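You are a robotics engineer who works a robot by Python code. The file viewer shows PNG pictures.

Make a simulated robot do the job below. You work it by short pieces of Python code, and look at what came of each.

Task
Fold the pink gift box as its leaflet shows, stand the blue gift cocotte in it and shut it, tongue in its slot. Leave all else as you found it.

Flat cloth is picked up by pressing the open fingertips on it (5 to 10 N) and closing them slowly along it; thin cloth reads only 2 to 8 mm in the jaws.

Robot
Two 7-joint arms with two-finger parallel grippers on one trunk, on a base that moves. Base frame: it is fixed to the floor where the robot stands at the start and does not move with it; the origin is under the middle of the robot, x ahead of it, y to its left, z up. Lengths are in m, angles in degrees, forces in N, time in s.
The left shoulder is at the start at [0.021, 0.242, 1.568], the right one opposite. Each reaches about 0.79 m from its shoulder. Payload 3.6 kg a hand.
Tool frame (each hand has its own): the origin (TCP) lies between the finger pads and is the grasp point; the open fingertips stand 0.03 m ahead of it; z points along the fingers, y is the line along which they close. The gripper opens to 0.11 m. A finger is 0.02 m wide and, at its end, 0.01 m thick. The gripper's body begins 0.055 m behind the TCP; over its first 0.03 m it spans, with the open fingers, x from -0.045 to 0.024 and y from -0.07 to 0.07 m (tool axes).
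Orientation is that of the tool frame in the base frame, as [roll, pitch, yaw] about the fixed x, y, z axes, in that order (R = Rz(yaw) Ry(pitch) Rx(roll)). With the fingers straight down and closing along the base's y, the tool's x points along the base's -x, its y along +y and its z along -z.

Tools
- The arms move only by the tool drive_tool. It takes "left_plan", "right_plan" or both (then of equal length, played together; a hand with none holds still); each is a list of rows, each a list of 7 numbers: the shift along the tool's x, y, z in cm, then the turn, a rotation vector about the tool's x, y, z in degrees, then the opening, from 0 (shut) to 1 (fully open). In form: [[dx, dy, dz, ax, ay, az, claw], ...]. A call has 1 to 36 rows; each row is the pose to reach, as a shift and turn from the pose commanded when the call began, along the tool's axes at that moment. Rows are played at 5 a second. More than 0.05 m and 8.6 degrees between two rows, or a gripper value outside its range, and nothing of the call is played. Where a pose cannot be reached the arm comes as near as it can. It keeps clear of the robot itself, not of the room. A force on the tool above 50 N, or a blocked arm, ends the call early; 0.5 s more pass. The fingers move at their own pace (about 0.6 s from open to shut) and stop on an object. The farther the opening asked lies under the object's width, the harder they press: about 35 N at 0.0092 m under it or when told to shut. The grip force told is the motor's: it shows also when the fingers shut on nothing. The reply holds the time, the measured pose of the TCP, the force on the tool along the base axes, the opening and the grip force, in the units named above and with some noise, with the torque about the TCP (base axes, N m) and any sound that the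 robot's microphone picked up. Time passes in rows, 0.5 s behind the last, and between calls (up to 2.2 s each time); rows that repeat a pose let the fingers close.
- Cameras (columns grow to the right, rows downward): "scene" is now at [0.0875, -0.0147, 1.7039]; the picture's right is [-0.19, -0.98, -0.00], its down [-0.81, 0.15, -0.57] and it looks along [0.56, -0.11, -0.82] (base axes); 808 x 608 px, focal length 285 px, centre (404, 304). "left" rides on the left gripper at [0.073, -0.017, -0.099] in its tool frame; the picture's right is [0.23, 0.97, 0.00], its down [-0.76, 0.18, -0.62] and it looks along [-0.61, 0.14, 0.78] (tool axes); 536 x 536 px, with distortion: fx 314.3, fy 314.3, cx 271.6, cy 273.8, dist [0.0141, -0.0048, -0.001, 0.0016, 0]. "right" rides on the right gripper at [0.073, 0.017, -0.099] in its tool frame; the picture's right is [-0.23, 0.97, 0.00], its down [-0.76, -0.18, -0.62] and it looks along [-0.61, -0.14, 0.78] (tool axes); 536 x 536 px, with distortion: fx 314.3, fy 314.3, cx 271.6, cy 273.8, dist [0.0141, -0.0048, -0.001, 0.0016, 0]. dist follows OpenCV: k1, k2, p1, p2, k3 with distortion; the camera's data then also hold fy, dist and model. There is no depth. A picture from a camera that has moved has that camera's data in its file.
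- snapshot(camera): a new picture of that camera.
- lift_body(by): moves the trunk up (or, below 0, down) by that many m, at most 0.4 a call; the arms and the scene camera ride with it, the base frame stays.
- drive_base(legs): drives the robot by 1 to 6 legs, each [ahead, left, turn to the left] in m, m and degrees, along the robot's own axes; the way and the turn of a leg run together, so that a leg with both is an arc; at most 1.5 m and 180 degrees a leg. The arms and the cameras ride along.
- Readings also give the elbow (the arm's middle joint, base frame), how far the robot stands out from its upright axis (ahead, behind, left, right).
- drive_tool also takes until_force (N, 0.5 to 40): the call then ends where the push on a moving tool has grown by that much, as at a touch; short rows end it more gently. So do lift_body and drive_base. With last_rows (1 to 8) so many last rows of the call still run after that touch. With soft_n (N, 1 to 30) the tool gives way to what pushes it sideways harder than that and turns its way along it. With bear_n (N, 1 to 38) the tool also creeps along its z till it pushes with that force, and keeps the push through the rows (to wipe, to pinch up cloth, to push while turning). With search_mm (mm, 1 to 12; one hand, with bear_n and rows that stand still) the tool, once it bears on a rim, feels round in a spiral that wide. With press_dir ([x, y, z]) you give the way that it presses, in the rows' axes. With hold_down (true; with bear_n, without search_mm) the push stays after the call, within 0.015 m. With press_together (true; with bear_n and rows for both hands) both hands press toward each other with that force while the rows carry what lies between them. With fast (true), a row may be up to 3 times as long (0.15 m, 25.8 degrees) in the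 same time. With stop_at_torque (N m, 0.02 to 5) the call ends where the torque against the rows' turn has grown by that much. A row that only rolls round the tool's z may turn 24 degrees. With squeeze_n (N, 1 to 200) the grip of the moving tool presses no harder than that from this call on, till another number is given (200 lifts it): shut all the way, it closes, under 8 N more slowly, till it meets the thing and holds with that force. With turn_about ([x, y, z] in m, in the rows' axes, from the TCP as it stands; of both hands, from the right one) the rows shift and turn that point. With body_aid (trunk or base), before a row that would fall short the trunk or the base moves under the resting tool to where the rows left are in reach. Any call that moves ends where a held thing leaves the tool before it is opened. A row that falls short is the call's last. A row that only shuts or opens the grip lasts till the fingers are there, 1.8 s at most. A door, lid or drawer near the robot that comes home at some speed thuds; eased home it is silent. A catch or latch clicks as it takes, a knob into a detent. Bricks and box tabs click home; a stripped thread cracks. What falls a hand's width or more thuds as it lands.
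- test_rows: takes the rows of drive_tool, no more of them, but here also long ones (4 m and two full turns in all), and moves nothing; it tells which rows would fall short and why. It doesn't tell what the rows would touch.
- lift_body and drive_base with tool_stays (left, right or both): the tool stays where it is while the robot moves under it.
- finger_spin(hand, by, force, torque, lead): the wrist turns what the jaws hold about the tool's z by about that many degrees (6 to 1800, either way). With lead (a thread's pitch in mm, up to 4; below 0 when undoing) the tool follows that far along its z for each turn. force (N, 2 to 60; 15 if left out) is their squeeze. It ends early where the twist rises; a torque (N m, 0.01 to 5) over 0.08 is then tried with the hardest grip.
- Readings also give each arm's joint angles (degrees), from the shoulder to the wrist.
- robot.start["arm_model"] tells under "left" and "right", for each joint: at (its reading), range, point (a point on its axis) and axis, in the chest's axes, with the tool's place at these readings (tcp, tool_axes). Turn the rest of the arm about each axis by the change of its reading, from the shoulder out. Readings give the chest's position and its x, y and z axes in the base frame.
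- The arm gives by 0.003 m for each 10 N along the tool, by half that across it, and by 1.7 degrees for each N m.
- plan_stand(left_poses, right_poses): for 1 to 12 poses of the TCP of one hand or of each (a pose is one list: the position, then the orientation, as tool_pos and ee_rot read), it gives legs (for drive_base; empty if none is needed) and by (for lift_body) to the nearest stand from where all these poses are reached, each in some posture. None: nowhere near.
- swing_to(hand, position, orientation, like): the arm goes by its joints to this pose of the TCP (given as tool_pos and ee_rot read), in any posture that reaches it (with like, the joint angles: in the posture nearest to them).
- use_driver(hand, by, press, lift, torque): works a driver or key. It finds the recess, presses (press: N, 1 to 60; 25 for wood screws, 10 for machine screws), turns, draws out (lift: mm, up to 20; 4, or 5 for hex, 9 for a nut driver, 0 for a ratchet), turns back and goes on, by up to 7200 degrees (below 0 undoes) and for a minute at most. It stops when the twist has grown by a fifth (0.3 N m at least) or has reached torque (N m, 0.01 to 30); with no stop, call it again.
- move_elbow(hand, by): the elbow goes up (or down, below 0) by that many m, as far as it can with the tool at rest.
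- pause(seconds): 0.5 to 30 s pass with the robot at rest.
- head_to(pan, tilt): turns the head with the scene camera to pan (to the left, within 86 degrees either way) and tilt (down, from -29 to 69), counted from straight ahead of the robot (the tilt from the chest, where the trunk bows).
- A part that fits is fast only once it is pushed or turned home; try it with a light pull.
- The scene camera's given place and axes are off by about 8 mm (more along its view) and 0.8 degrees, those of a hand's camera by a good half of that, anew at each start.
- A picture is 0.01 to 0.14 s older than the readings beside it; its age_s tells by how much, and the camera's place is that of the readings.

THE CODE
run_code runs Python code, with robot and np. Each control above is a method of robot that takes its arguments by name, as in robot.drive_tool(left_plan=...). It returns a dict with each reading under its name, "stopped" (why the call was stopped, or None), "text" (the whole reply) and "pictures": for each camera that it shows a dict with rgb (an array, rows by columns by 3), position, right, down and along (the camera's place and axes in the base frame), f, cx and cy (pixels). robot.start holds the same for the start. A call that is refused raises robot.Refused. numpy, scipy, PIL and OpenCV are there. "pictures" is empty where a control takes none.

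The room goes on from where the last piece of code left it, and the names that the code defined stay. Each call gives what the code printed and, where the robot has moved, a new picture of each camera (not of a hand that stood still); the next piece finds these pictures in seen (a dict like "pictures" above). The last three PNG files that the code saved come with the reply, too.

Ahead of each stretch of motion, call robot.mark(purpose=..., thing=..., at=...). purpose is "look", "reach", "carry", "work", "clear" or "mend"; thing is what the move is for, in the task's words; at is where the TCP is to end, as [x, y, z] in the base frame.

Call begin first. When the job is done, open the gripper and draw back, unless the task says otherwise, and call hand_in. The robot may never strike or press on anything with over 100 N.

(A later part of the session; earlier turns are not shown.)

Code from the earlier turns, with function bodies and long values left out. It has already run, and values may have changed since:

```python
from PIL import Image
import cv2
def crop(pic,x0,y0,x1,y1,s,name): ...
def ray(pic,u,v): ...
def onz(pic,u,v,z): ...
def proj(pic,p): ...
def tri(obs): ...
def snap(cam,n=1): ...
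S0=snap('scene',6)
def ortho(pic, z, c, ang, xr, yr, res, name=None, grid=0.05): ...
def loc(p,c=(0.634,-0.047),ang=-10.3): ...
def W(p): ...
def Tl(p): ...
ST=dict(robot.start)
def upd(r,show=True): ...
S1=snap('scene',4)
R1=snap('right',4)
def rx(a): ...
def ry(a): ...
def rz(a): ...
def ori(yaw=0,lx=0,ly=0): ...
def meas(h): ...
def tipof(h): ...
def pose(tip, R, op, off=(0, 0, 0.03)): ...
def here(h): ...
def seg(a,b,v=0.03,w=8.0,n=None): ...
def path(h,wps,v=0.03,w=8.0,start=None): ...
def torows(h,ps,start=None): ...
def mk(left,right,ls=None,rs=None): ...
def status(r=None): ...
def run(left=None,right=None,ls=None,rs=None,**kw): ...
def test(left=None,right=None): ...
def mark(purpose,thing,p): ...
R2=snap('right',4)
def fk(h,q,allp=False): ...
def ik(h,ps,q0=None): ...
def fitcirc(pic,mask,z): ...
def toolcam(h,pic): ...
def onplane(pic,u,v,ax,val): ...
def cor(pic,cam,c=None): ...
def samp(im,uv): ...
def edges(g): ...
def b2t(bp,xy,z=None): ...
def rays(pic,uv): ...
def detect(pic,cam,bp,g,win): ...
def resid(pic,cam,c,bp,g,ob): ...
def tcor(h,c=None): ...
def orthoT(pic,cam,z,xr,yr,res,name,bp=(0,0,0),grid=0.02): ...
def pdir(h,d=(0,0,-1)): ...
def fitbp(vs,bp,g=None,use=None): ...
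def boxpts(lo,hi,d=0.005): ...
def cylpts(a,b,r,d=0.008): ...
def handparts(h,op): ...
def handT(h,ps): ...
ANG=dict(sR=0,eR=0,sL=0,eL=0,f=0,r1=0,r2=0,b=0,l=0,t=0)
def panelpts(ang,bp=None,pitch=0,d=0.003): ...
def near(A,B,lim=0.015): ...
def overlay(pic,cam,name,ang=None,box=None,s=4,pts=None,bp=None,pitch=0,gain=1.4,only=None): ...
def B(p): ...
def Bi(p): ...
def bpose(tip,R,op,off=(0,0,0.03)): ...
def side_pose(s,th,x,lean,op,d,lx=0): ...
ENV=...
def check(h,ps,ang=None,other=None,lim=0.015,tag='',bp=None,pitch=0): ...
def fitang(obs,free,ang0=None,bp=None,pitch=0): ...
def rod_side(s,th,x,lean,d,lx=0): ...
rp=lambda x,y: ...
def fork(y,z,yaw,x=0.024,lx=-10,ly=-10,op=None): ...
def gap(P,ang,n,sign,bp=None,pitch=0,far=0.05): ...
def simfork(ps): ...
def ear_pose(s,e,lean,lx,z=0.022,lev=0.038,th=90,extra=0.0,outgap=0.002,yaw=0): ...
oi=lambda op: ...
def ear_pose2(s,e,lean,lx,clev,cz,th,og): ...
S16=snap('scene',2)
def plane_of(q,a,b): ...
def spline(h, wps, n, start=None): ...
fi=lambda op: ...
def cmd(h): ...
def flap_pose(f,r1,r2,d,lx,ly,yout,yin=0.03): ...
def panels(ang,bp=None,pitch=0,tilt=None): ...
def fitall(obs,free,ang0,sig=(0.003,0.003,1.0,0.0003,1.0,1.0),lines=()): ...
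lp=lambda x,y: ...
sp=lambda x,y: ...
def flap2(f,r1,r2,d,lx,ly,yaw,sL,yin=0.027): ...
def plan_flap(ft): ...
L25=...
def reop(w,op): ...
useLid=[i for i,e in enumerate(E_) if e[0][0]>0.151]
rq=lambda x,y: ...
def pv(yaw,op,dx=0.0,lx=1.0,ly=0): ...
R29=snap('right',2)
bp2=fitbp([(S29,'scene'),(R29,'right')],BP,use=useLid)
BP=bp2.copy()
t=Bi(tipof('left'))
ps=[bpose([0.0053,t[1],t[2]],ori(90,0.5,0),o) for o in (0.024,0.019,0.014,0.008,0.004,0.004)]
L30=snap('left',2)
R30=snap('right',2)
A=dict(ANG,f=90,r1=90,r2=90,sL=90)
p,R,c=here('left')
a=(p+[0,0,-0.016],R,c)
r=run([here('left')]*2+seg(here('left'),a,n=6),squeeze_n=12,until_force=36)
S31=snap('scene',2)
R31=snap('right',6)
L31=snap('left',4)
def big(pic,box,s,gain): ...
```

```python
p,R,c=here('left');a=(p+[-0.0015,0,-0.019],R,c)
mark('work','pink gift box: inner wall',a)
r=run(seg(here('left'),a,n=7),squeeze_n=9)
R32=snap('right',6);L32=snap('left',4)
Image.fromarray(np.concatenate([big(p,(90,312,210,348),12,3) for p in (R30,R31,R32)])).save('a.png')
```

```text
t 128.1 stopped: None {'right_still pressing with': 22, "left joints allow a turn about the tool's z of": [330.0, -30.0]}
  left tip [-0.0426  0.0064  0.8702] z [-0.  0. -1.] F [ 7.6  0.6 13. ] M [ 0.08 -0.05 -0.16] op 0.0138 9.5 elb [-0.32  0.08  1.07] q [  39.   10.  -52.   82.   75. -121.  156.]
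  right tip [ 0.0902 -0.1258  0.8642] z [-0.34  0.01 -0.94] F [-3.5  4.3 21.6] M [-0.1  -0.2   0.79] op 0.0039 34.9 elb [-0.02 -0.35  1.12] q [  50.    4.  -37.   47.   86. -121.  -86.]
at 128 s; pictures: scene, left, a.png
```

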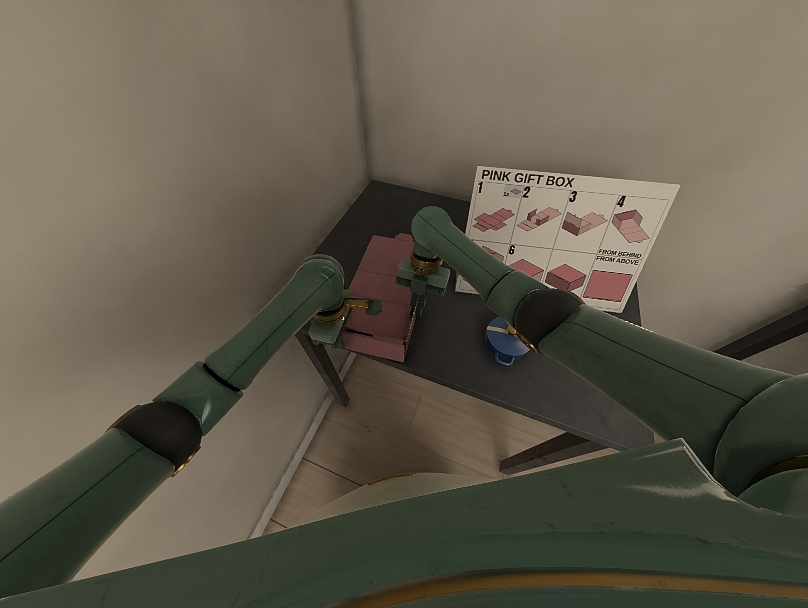

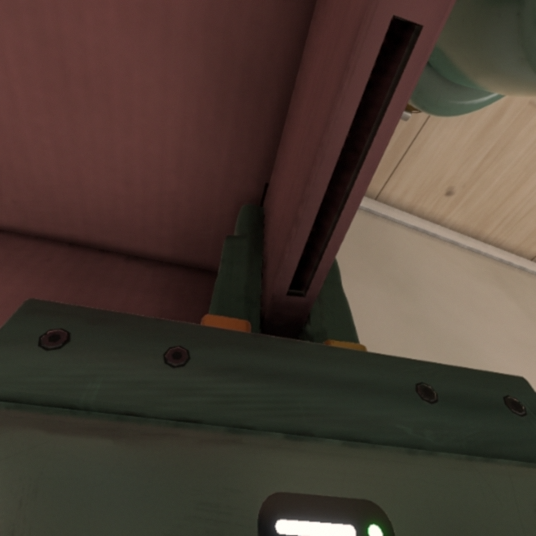

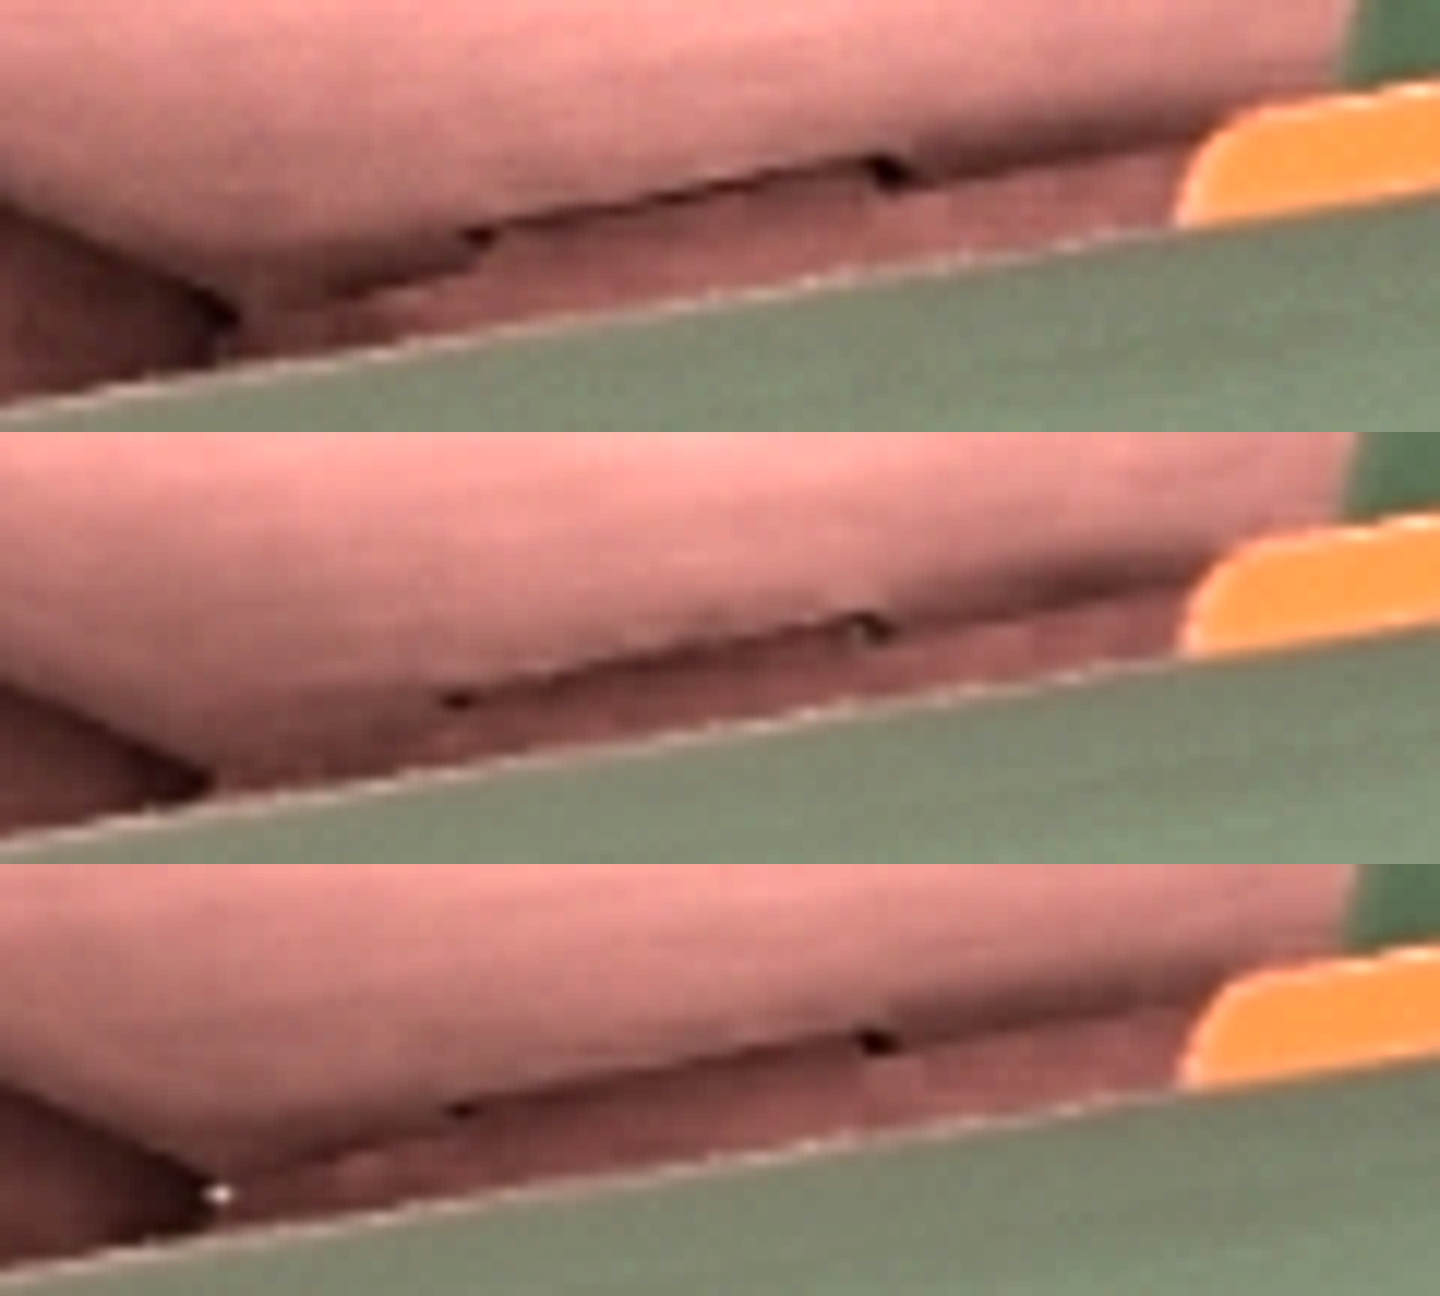

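```python
S32=snap('scene',2);BP=fitbp([(S32,'scene'),(R32,'right')],BP,use=useLid);t=Bi(tipof('left'));print(t)
ANG.update(f=90,r1=85,r2=95,sL=89,eL=87,eR=87)
a=bpose([t[0]-0.0015,t[1],0.02],ori(90,0.5,0),0.018);b=bpose([t[0]-0.0015,t[1]+0.004,0.018],ori(90,0.5,-17),0.018);c=bpose([t[0]-0.0015,t[1]+0.004,0.0095],ori(90,0.5,-17),0.018)
for w in (b,c): check('left',w,ANG)
print(ik('left',c));test(path('left',[a,b,c]))
overlay(R32,'right','a.png',ANG,(0,260,250,370),6,gain=2.5)
```

```text
bp [-0.043  -0.0422  5.3954] [74, 25] 0.23860233530934716
[0.005  0.0484 0.0187]
 |hand  |env f-/table:17 f+/table:19 |box f-/in:2 f-/rim:2 f+/f:5 f+/rim:5 f-/eL:8
 |hand  |env f-/table:8 f+/table:13 |box body/f:1 body/rim:1 body/in:2 f-/in:2 f-/rim:2 f+/f:5 f+/rim:5 f-/floor:6 f-/eL:8
(array([  40.,    5.,  -59.,   78.,   65., -130.,  165.]), 0.0, array([-0.3 ,  0.05,  1.07]), array([-0.04, -0.05,  1.07]))
test: every row is in reach
at 128 s; pictures: scene, a.png
```

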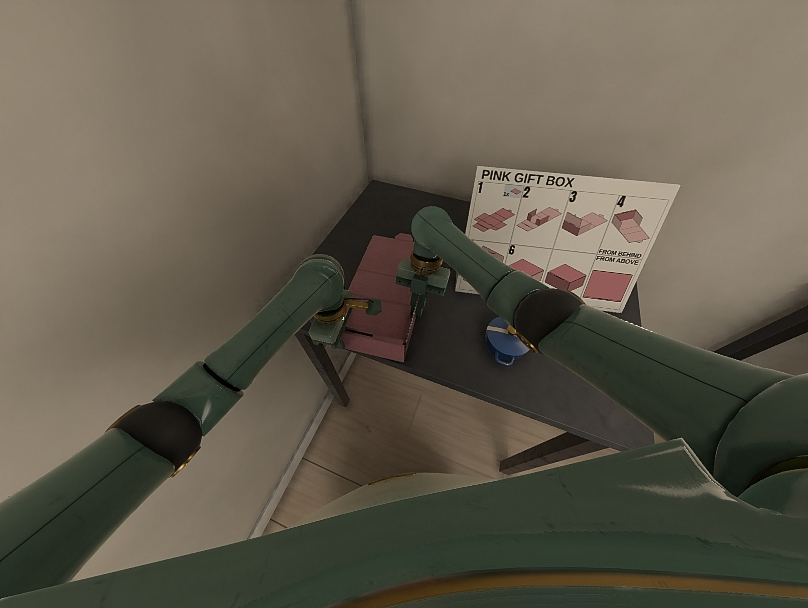

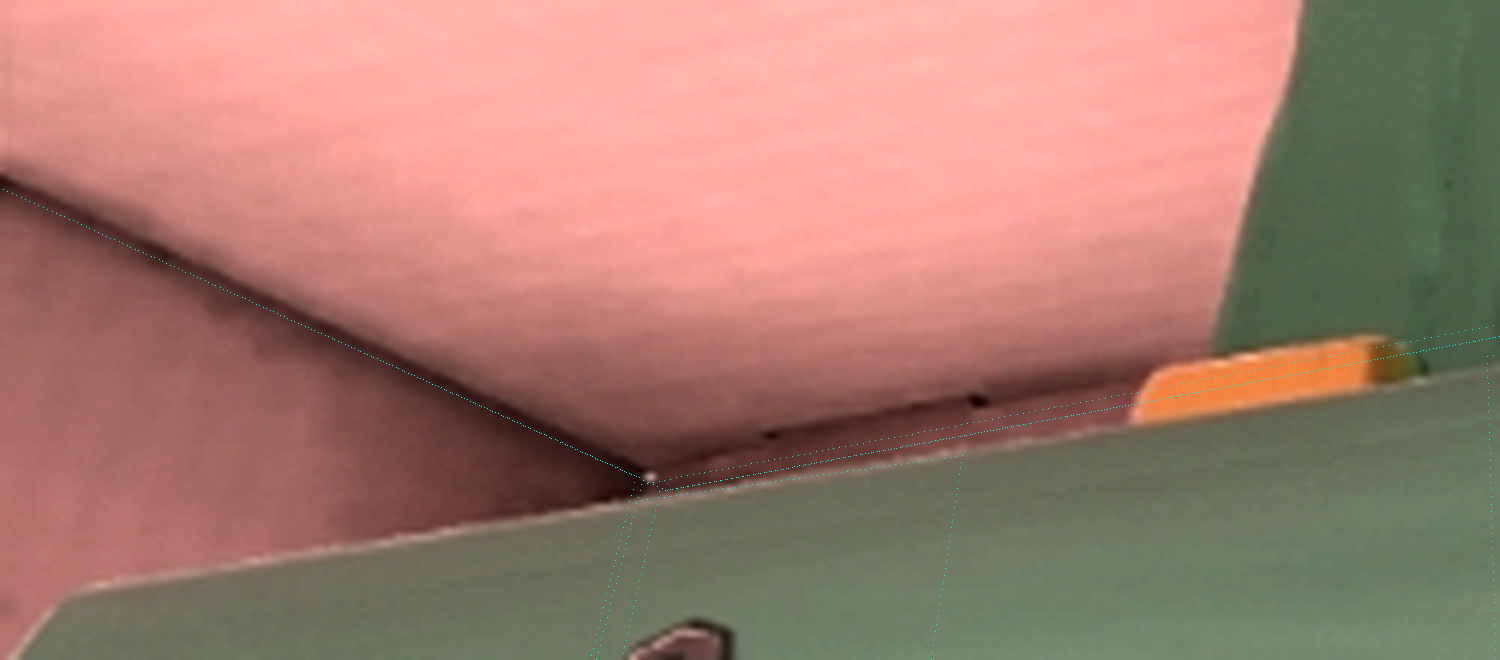

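```python
mark('work','pink gift box: inner wall',c)
st=cmd('left');b=bpose([t[0]-0.0015,t[1]+0.004,0.02],ori(90,0.5,-17),0.018)
r=run([a]+seg(a,b,n=3),ls=st)
c=(b[0]+[0,0,-0.021],b[1],b[2])
r=run(seg(here('left'),c,n=7),until_force=32)
R33=snap('right',6);L33=snap('left',4);S33=snap('scene',2)
Image.fromarray(np.concatenate([big(p,(90,312,210,348),12,3) for p in (R30,R32,R33)])).save('a.png')
overlay(S33,'scene','b.png',ANG,(290,225,440,375),8)
print(Bi(tipof('left')))
```

```text
t 129.3 stopped: None {'right_still pressing with': 22, "left joints allow a turn about the tool's z of": [340.0, -20.0]}
  left tip [-0.0443  0.0104  0.8704] z [-0.04  0.28 -0.96] F [ 7.3 -3.1 -2. ] M [-0.06 -0.11 -0.11] op 0.0186 3.7 elb [-0.3   0.06  1.08] q [  40.    6.  -59.   80.   68. -132.  167.]
  right tip [ 0.0883 -0.1257  0.8654] z [-0.34  0.02 -0.94] F [-6.5  1.6 21.3] M [ 0.21 -0.08  0.6 ] op 0.0035 35.2 elb [-0.02 -0.35  1.12] q [  49.    5.  -36.   48.   86. -120.  -86.]
t 131.1 stopped: None {'right_still pressing with': 22, "left joints allow a turn about the tool's z of": [340.0, -30.0], 'heard': 'click, click'}
  left tip [-0.0439  0.0095  0.859 ] z [-0.02  0.27 -0.96] F [ 1.3  0.8 25.9] M [-0.87 -0.29 -0.1 ] op 0.0179 1.2 elb [-0.3   0.06  1.07] q [  40.    6.  -60.   78.   65. -127.  164.]
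  right tip [ 0.0896 -0.1256  0.8654] z [-0.34  0.01 -0.94] F [-1.9  7.2 22.1] M [-0.17  0.07  0.76] op 0.0035 34.9 elb [-0.02 -0.35  1.12] q [  50.    4.  -37.   46.   85. -120.  -87.]
[0.004  0.0516 0.0075]
at 131 s; pictures: scene, left, a.png, b.png
```

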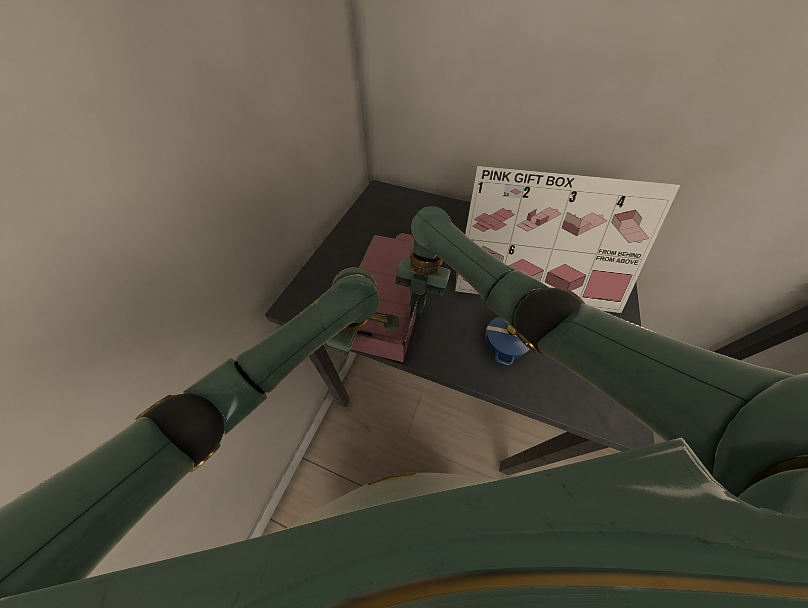

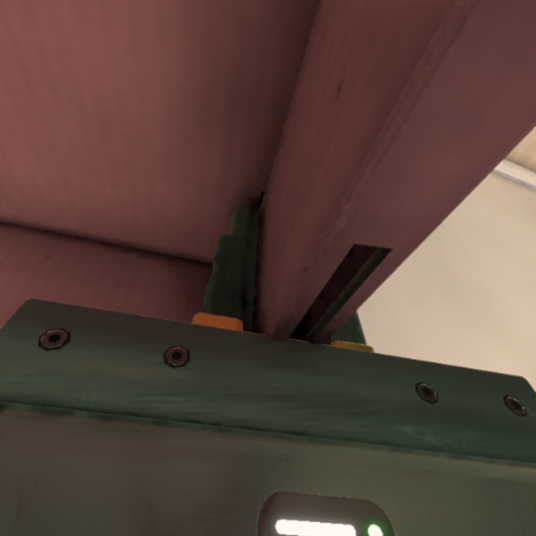

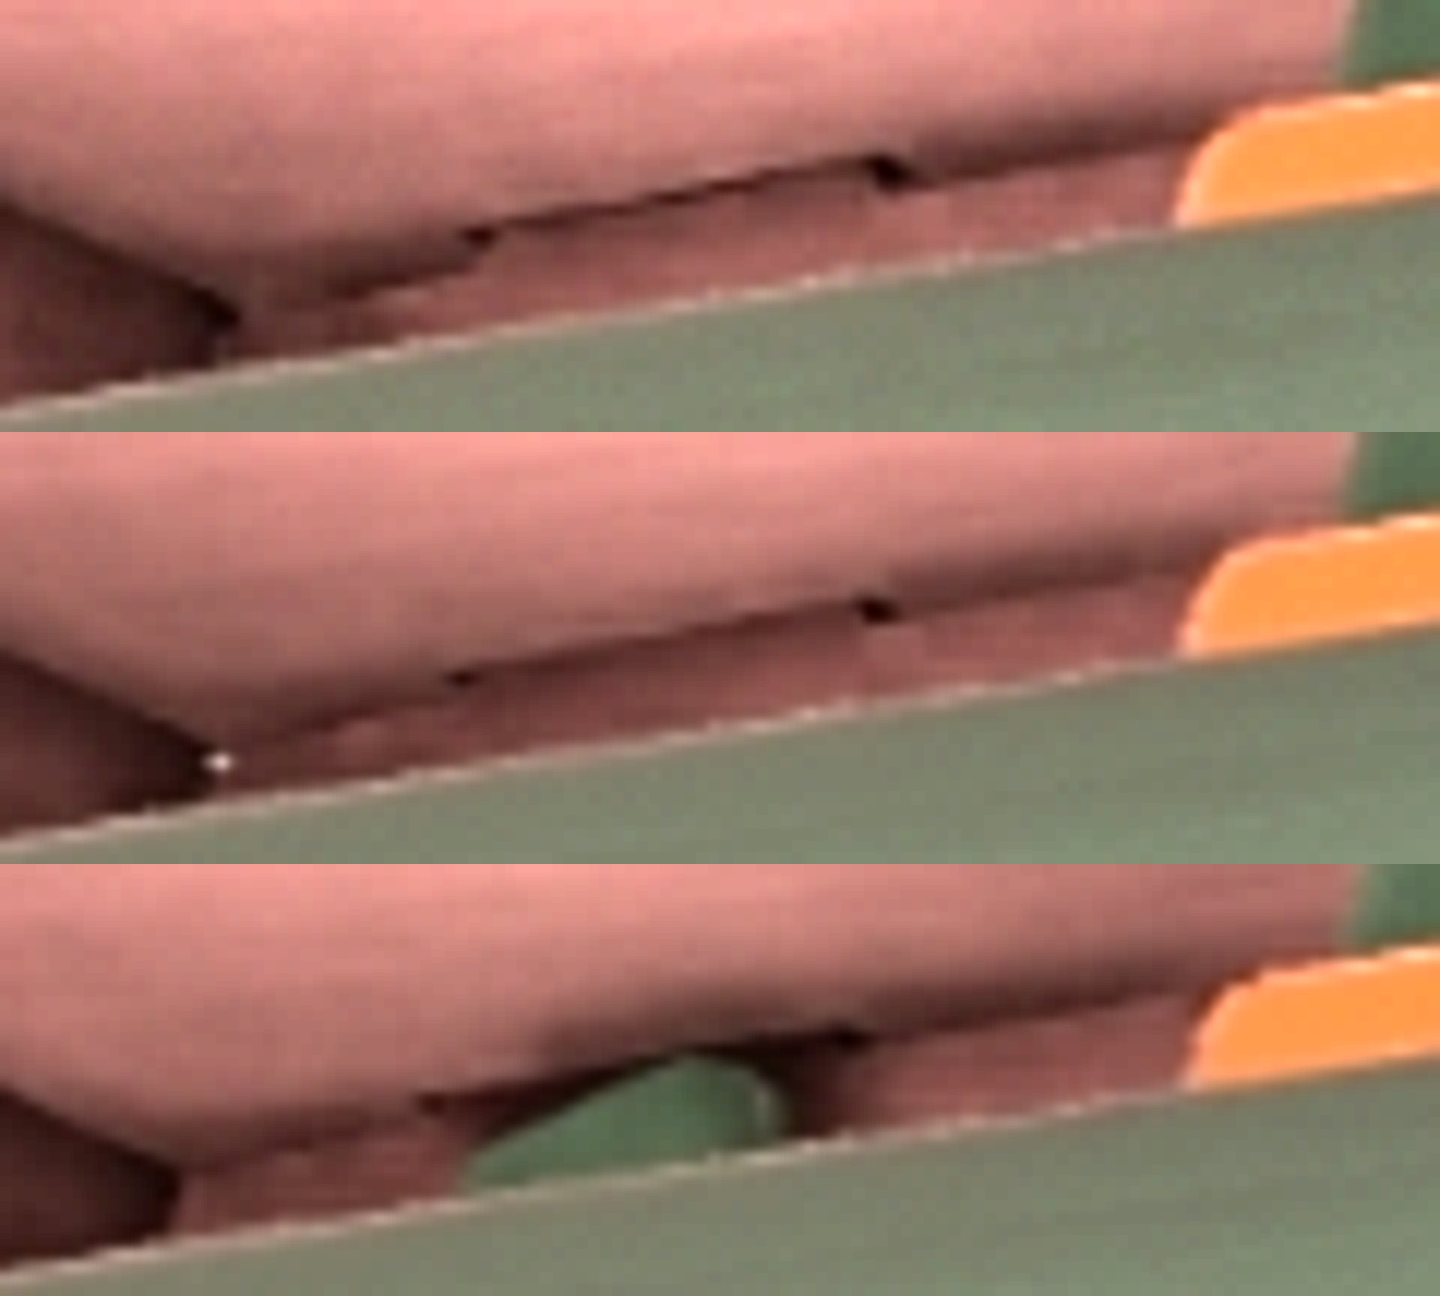

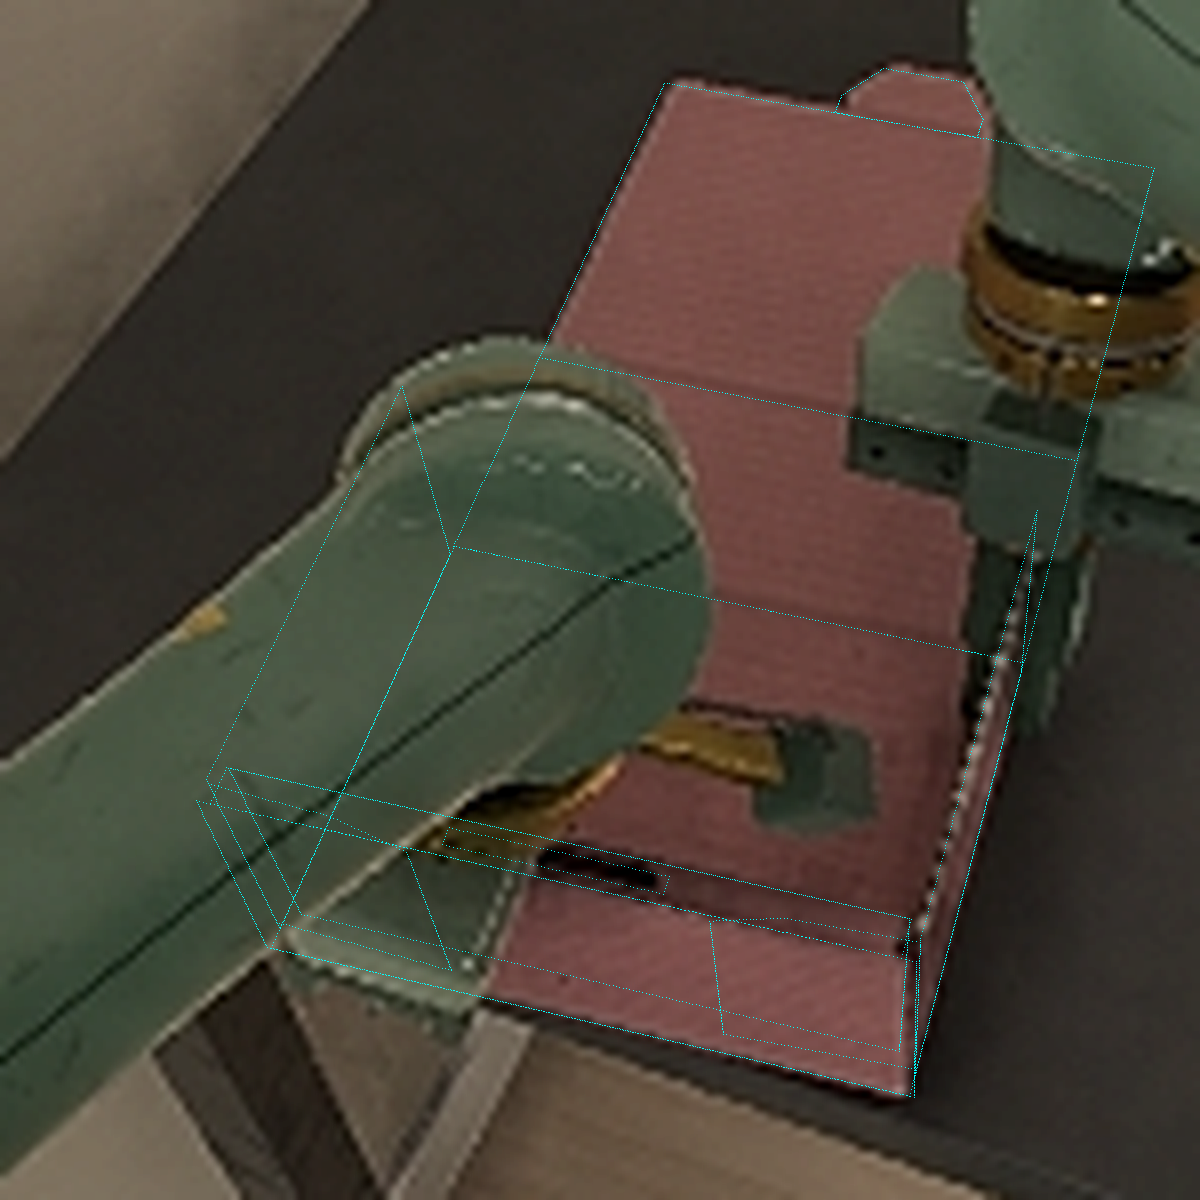

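```python
ANG.update(f=90,r1=90,r2=90,sL=90,sR=90,eL=90,eR=90)
def lid_pose(b,l,op,cam=1,d=0.105,ins=0.024,skew=0,bp=None):
    R,p,_=panels(dict(ANG,b=b,l=l),bp)['l'];tip=R@[d,-0.0963+ins,0]+p
    s=np.radians(skew);z=R[:,1]*np.cos(s)-R[:,0]*np.sin(s);x=cam*(R[:,0]*np.cos(s)+R[:,1]*np.sin(s));y=np.cross(z,x)
    return pose(tip,np.stack([x,y,z],1),op)
NB=np.array([0.0,0.045,-14.0])
far=pose([-0.3,0.1,1.0],ori(),0)
ENVc=ENV.pop('coc')
seq=[(50,0),(38,30),(25,65),(12,100),(5,126),(30,105),(60,80),(85,62),(88,81),(90,84)]
for cam in (1,-1):
  for q0 in ([40,20,-50,80,60,-40,0],[40,20,-50,80,60,-40,160],[40,20,-50,80,60,-40,-160],[40,20,-50,80,-100,40,0],[40,20,-50,80,-100,40,150],[40,20,-50,80,-100,40,-150]):
    q=q0;o=[]
    for b,l in seq:
        q,e,el,wr=ik('right',lid_pose(b,l,0.003,cam,bp=NB),q);o.append((q[4:].astype(int).tolist(),e))
    print(cam,o[0],o[4],o[-1],max(x[1] for x in o),el)
for cam in (1,-1):
    for b,l in (seq[0],seq[2],seq[4],seq[-1]): check('right',lid_pose(b,l,0.03 if l==0 else 0.003,cam,bp=NB),dict(ANG,b=b,l=l),other=far,bp=NB,tag=(cam,b,l))
ENV['coc']=ENVc
```

```text
1 ([-7, 39, -102], 0.0) ([-44, 34, -172], 0.0) ([-90, 18, -172], 14.4) 14.4 [-0.18 -0.49  1.01]
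1 ([121, -59, 137], 0.0) ([110, -60, 51], 0.0) ([97, -55, 11], 0.0) 0.0 [-0.27 -0.4   1.01]
1 ([24, 43, -119], 0.0) ([-44, 34, -172], 0.0) ([-90, 18, -172], 14.4) 14.4 [-0.18 -0.49  1.01]
1 ([-76, 52, -75], 0.0) ([-81, 47, -160], 0.0) ([-90, 18, -172], 14.4) 14.4 [-0.18 -0.49  1.01]
1 ([-154, -40, 92], 0.0) ([-164, -31, -3], 0.0) ([-164, -13, -69], 0.0) 0.0 [-0.11 -0.51  1.03]
1 ([-60, 47, -79], 0.0) ([-71, 43, -162], 0.0) ([-90, 18, -172], 14.4) 14.4 [-0.18 -0.49  1.01]
-1 ([119, -60, -42], 0.0) ([108, -62, -128], 0.0) ([96, -57, -169], 0.0) 0.0 [-0.27 -0.39  1.01]
-1 ([-3, 39, 76], 0.0) ([-29, 32, 0], 0.0) ([-48, 17, -30], 0.0) 0.0 [-0.16 -0.5   1.01]
-1 ([-68, -70, -103], 0.0) ([-63, -86, -172], 42.5) ([-68, -106, -172], 125.1) 125.1 [-0.07 -0.34  1.08]
-1 ([-52, 44, 99], 0.0) ([-66, 41, 17], 0.0) ([-77, 27, -15], 0.0) 0.0 [-0.2  -0.48  1.01]
-1 ([-74, 52, 104], 0.0) ([-80, 47, 19], 0.0) ([-88, 34, -13], 0.0) 0.0 [-0.22 -0.46  1.  ]
-1 ([-133, -43, -97], 0.0) ([-164, -39, -172], 17.8) ([-164, -105, -172], 123.9) 123.9 [-0.06 -0.33  1.1 ]
(1, 50, 0) |hand  |env body/leaf:1 cam/leaf:19 |box 
(1, 25, 65) |hand  |env body/leaf:19 |box f+/l:1 f-/l:2
(1, 5, 126) |hand  |env body/table:15 |box f+/l:1 f-/l:1 f-/sR:5
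(1, 90, 84) |hand  |env  |box f+/l:1 f-/l:1 f-/sR:2
(-1, 50, 0) |hand  |env body/leaf:1 |box 
(-1, 25, 65) |hand  |env  |box f-/l:1 f+/l:2
(-1, 5, 126) |hand  |env cam/table:1 |box f+/l:1 f-/l:1 f+/sR:5
(-1, 90, 84) |hand  |env  |box f+/l:1 f-/l:1 f+/sR:2
at 131 s; pictures: none, as the robot has not moved
```

```python
ps=snap('scene',4);pl=snap('left',2);pr=snap('right',2)
Image.fromarray(big(ps,(150,150,650,560),3,1.2)).save('a.png')
Image.fromarray(np.hstack([pl['rgb'],pr['rgb']])).save('b.png')
print({k:(v.min(0),v.max(0)) for k,v in ENV.items()})
```

```text
{'table': (array([-0.043, -0.62 ,  0.82 ]), array([0.3  , 0.225, 0.85 ])), 'wall': (array([-0.6  ,  0.268,  0.8  ]), array([0.5  , 0.268, 1.4  ])), 'leaf': (array([ 0.2055, -0.6241,  0.85  ]), array([ 0.4205, -0.1745,  1.1146])), 'coc': (array([ 0.02  , -0.3979,  0.85  ]), array([ 0.156, -0.3  ,  0.93 ]))}
at 131 s; pictures: a.png, b.png
```

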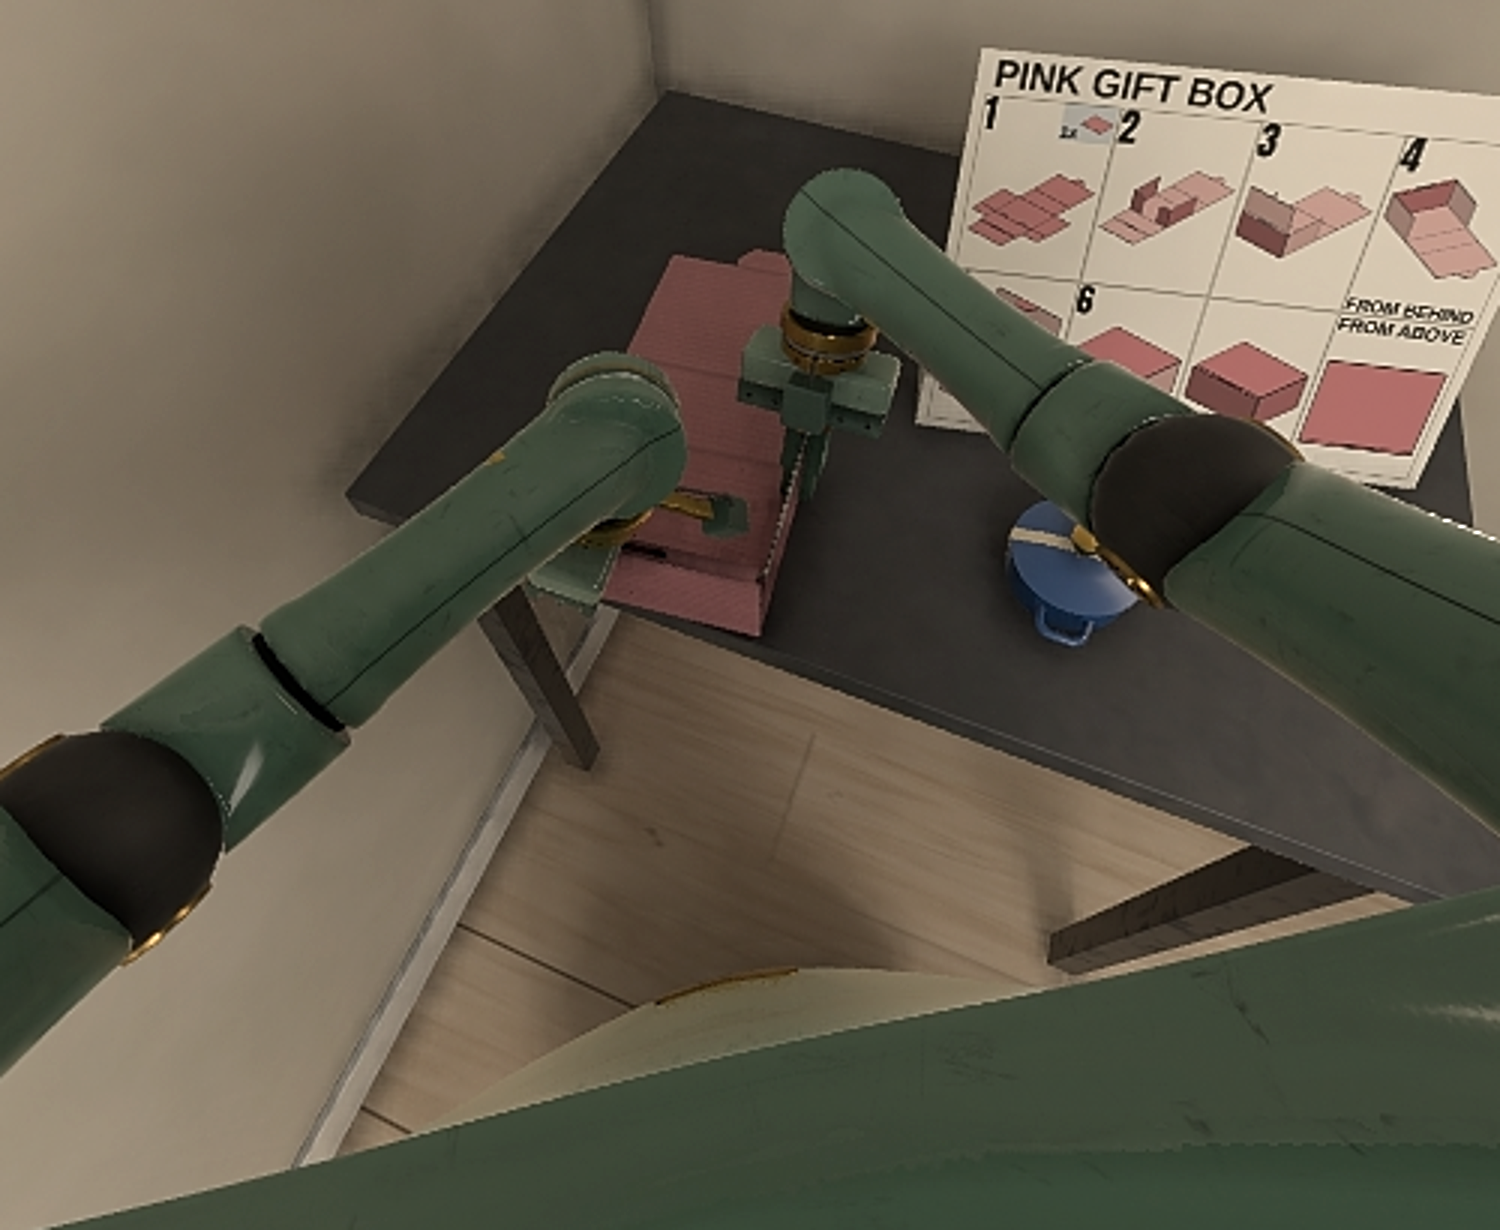

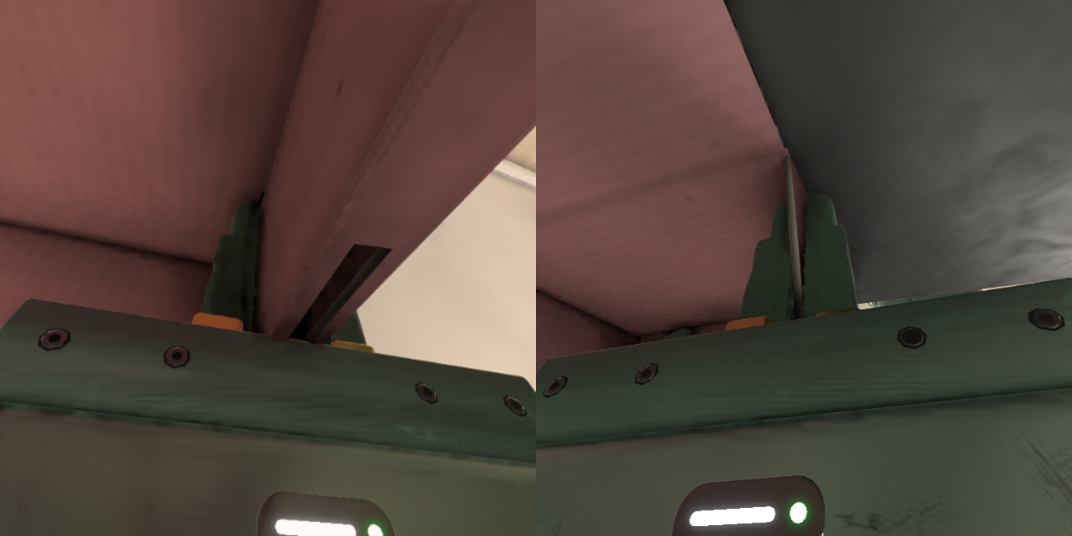

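```python
p0=robot.start['pictures']['scene']
q=cor(p0,'scene')
uv=proj(q,np.array([[0.2055,-0.203,.85],[0.283,-0.624,.85],[0.355,-0.175,1.11],[0.42,-0.587,1.11]]));print(uv)
x0,y0=uv.min(0).astype(int)-5;x1,y1=uv.max(0).astype(int)+5
Image.fromarray(big(p0,(x0,y0,x1,y1),8,1.1)).save('a.png')
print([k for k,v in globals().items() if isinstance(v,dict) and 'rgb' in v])
```

```text
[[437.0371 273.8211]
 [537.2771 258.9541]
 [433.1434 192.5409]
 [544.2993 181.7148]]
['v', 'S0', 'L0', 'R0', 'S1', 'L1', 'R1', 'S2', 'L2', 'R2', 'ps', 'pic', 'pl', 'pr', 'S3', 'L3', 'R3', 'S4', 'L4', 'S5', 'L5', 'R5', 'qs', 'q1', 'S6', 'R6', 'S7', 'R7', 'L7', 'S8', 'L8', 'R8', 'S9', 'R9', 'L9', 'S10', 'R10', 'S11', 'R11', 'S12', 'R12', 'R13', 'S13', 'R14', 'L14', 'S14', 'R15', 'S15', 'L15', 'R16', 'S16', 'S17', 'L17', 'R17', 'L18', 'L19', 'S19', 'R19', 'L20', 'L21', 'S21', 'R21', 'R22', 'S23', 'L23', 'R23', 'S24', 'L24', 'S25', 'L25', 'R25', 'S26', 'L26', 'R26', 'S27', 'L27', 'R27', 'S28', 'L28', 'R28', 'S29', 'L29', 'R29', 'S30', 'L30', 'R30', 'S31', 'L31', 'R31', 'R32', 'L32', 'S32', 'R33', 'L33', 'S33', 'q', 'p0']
at 131 s; pictures: a.png
```

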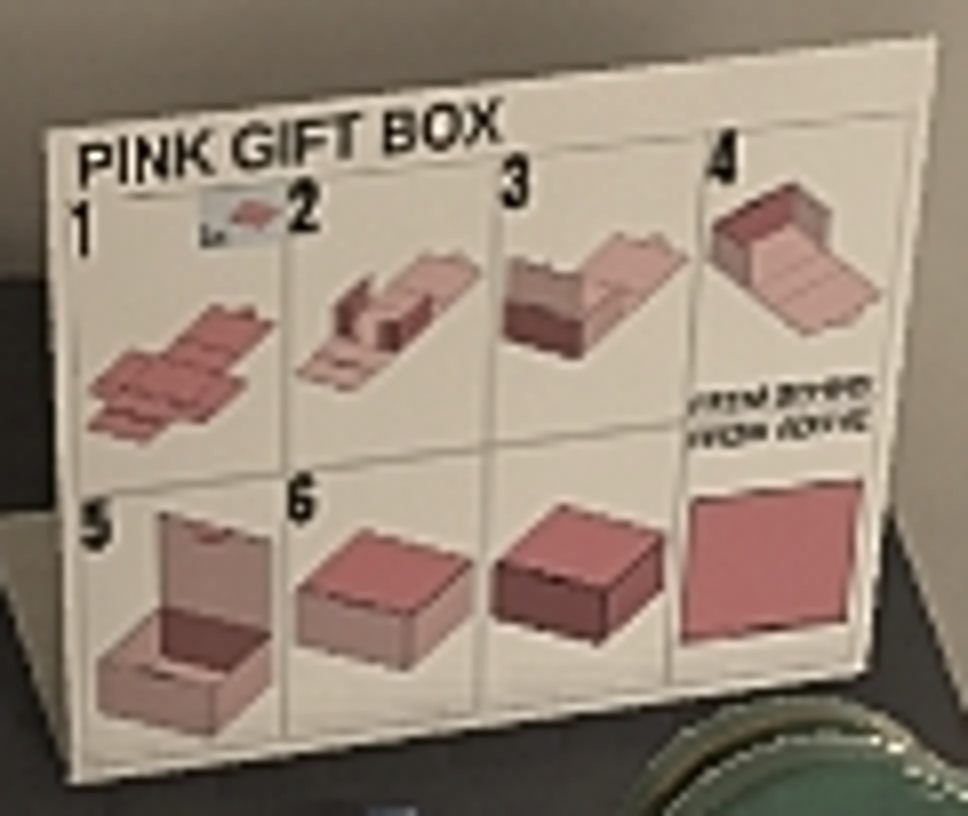

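```python
C0=np.array([0.088,-0.349,0.89])
tiles=[];names=[]
for k,v in list(globals().items()):
    if isinstance(v,dict) and 'rgb' in v and k[0] in 'SLR' and k[1:].isdigit():
        cam={'S':'scene','L':'left','R':'right'}[k[0]];q=cor(v,cam);d=C0-q['position']
        if d@q['along']<0.6*np.linalg.norm(d): continue
        u,w=proj(q,C0);r=int(0.095*v['f']/(d@q['along']))
        H,Wd=v['rgb'].shape[:2]
        if r*0.5<u<Wd-r*.5 and r*.5<w<(H if cam=='scene' else 330)-r*.5:
            im=Image.fromarray(v['rgb']).crop((int(u-r),int(w-r),int(u+r),int(w+r))).resize((200,200),Image.LANCZOS)
            a=np.clip(np.array(im)*1.4,0,255).astype(np.uint8).copy();cv2.putText(a,k,(3,15),0,.5,(255,255,0));tiles.append(a)
while len(tiles)%8: tiles.append(np.zeros((200,200,3),np.uint8))
Image.fromarray(np.vstack([np.hstack(tiles[i:i+8]) for i in range(0,len(tiles),8)])).save('a.png')
print(fk('left',ST['left_joint angles'],True)[2][:2],fk('right',ST['right_joint angles'],True)[2][:2]);print({k:v for k,v in ST.items() if k not in('pictures','text','arm_model')})
```

```text
[array([-0.4438, -0.1067,  1.3162]), array([-0.4782, -0.0479,  1.3161])] [array([-0.2686, -0.4066,  1.3166]), array([-0.2343, -0.4654,  1.3167])]
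{'stopped': None, 'time': 131.1, 'left_tool_pos': [0.5917, -0.038, 0.8878], 'left_ee_rot': [-179.8, 16.0, -95.0], 'left_ft_force': [1.4, 0.6, 25.9], 'left_moment': [-0.91, -0.13, -0.1], 'left_opening': 0.0179, 'left_finger_force': 1.2, 'left_joint angles': [40.4, 5.6, -60.2, 78.1, 65.4, -127.1, 163.9], 'left_elbow': [0.3487, 0.064, 1.0749], 'right_tool_pos': [0.7096, -0.1886, 0.8936], 'right_ee_rot': [-179.2, 19.7, -8.9], 'right_ft_force': [-0.6, 7.4, 22.1], 'right_moment': [-0.15, 0.1, 0.76], 'right_opening': 0.0035, 'right_finger_force': 34.9, 'right_joint angles': [50.0, 4.0, -36.7, 45.8, 85.4, -120.2, -87.1], 'right_elbow': [0.5545, -0.3836, 1.12], 'trunk travel left (down, up)': [-0.43, 0.333], 'robot x, y, heading': [0.2032, -0.2493, 20.4], 'stands out': [0.611, 0.316, 0.32, 0.32], 'chest position': [0.2194, -0.2427, 1.3172], 'chest axes': [[0.9384, 0.3412, -0.0537], [-0.3418, 0.9398, -0.0009], [0.0502, 0.0192, 0.9986]], 'head pan, tilt': [-10.8, 55.5], 'left hand out of reach, approached as far as the arm can': 'row 1', "left joints allow a turn about the tool's z of": [340.0, -30.0], "right joints allow a turn about the tool's z of": [260.0, -80.0], 'stopped in row 8 (left hand)': "the force on the tool changed by as much as was asked; the commanded pose now lies on the row's line, as far along as the tool got", 'left_still pressing with': 14, 'stopped in row 4 (right hand)': "the force on the tool changed by as much as was asked; the commanded pose now lies on the row's line, as far along as the tool got", 'stopped in row 13 (right hand)': "the force on the tool changed by as much as was asked; the commanded pose now lies on the row's line, as far along as the tool got", 'left_mean force': [2.54, 1.05, 0.24], 'right_mean force': [-6.14, 2.15, 22.18], 'stopped in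 row 8 (right hand)': "the force on the tool changed by as much as was asked; the commanded pose now lies on the row's line, as far along as the tool got", 'right_still pressing with': 22, 'stopped in row 4 (left hand)': "the force on the tool changed by as much as was asked; the commanded pose now lies on the row's line, as far along as the tool got", 'heard': 'click, click'}
at 131 s; pictures: a.png
```

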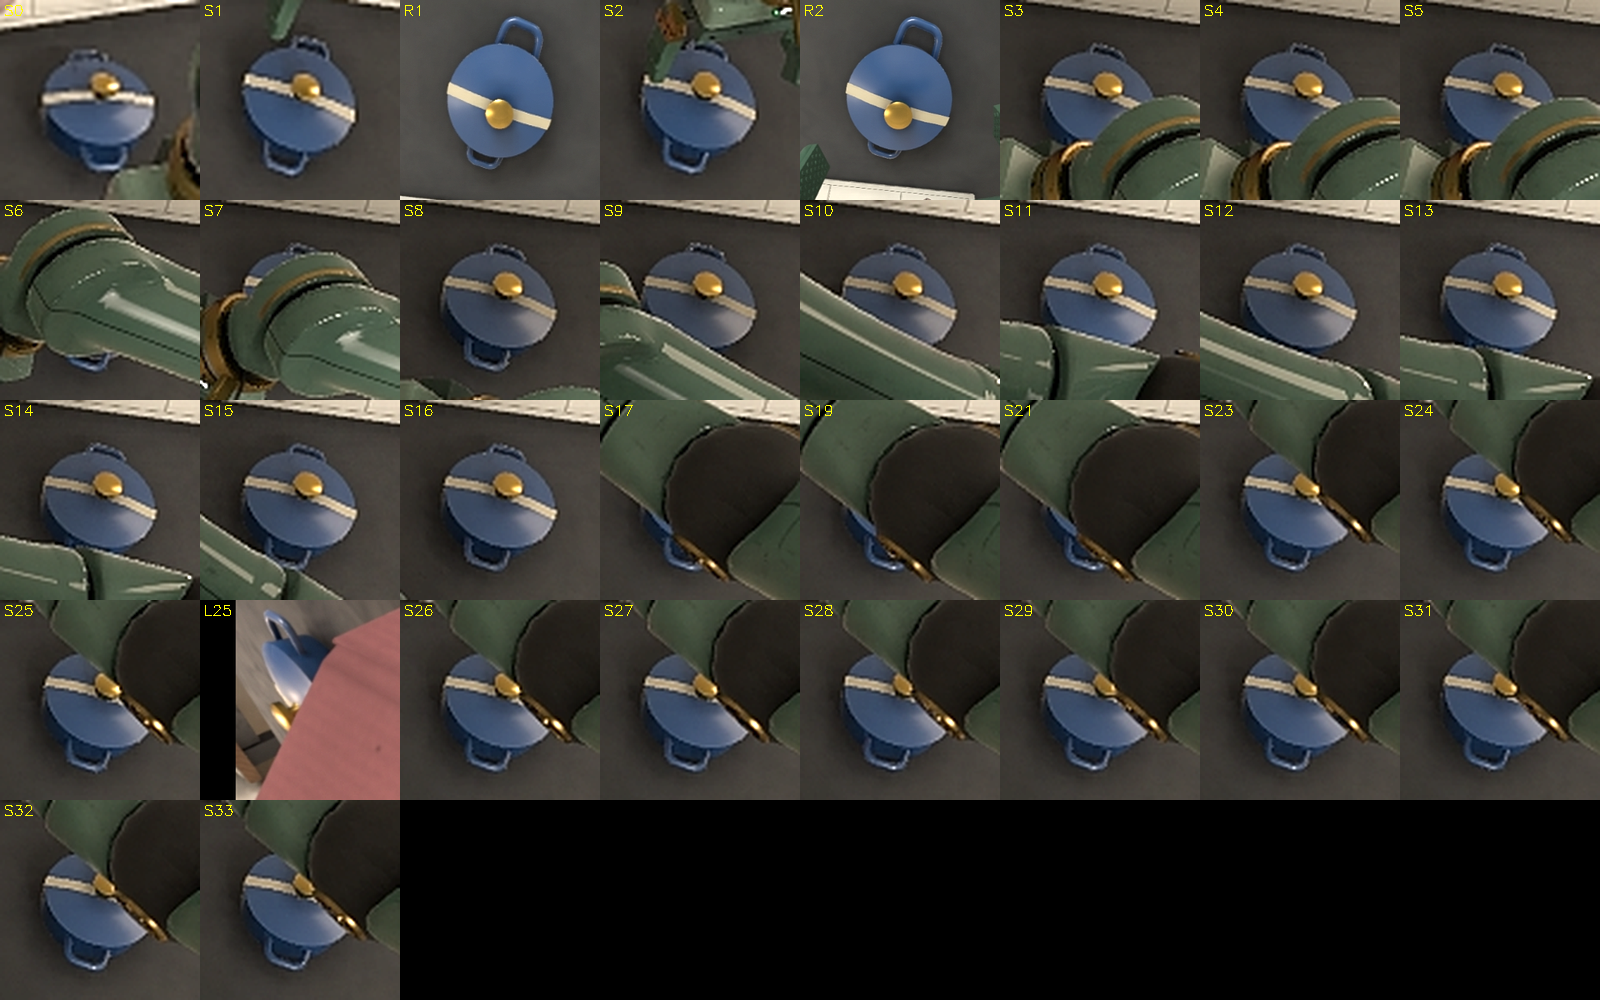

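```python
def goldc(pic,cam,C):
    q=cor(pic,cam);u,w=proj(q,C);r=int(0.025*pic['f']/((C-q['position'])@q['along']))+1
    x0,y0=int(u)-r,int(w)-r;a=pic['rgb'][y0:y0+2*r+1,x0:x0+2*r+1].astype(float)
    m=(a[...,0]>1.7*a[...,2])&(a[...,0]>40);m=cv2.morphologyEx(m.astype(np.uint8),cv2.MORPH_CLOSE,np.ones((3,3)))
    ys,xs=np.nonzero(m);return q,(xs.min()+xs.max())/2+x0+.5,(ys.min()+ys.max())/2+y0+.5
K=np.array([.088,-.349,.922]);obs=[goldc(p,c,K) for p,c in((R1,'right'),(R2,'right'),(S0,'scene'),(S16,'scene'),(S1,'scene'))]
A=np.zeros((3,3));bb=np.zeros(3)
for q,u,v in obs:
    o,d=ray(q,u,v);d=d/np.linalg.norm(d);M=np.eye(3)-np.outer(d,d);A+=M;bb+=M@o;print(onz(q,u,v,.921).round(4),o.round(3))
K=np.linalg.solve(A,bb);print(K)
def circ(c,r,z,n=120): a=np.linspace(0,2*np.pi,n);return np.c_[c[0]+r*np.cos(a),c[1]+r*np.sin(a),np.full(n,z)]
def cocpts(c,yaw=0,dz=0,rr=.0475,zr=.901,zh=.892):
    h=np.array([[.045,-.018],[.068,-.013],[.068,.013],[.045,.018]]);H=np.vstack([np.linspace(a,b,15) for a,b in zip(h[:-1],h[1:])]);H=np.r_[H,-H]@rz(yaw)[:2,:2].T+c[:2]
    return np.r_[circ(c,rr,zr),circ(c,.0115,.921,30),circ(c,.04,.85,40),np.c_[H,np.full(len(H),zh)]]+[0,0,dz]
ims=[]
for p,c in((R1,'right'),(R2,'right'),(S16,'scene'),(L25,'left')):
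    q=cor(p,c);u,w=proj(q,C0);r=int(0.085*p['f']/((C0-q['position'])@q['along']));u=max(u,r)
    overlay(p,c,'t.png',None,(int(u)-r,int(w)-r,int(u)+r,int(w)+r),600/(2*r),cocpts(K));ims.append(np.array(Image.open('t.png').resize((600,600))))
Image.fromarray(np.vstack([np.hstack(ims[:2]),np.hstack(ims[2:])])).save('a.png');import os;os.remove('t.png')
```

```text
[ 0.0927 -0.3479  0.921 ] [ 0.019 -0.365  1.203]
[ 0.0903 -0.3492  0.921 ] [ 0.017 -0.366  1.103]
[ 0.0857 -0.3461  0.921 ] [-0.538 -0.056  1.702]
[ 0.0857 -0.3454  0.921 ] [-0.281 -0.221  1.451]
[ 0.088  -0.3475  0.921 ] [-0.301 -0.234  1.701]
[ 0.094  -0.3485  0.9106]
at 131 s; pictures: a.png
```

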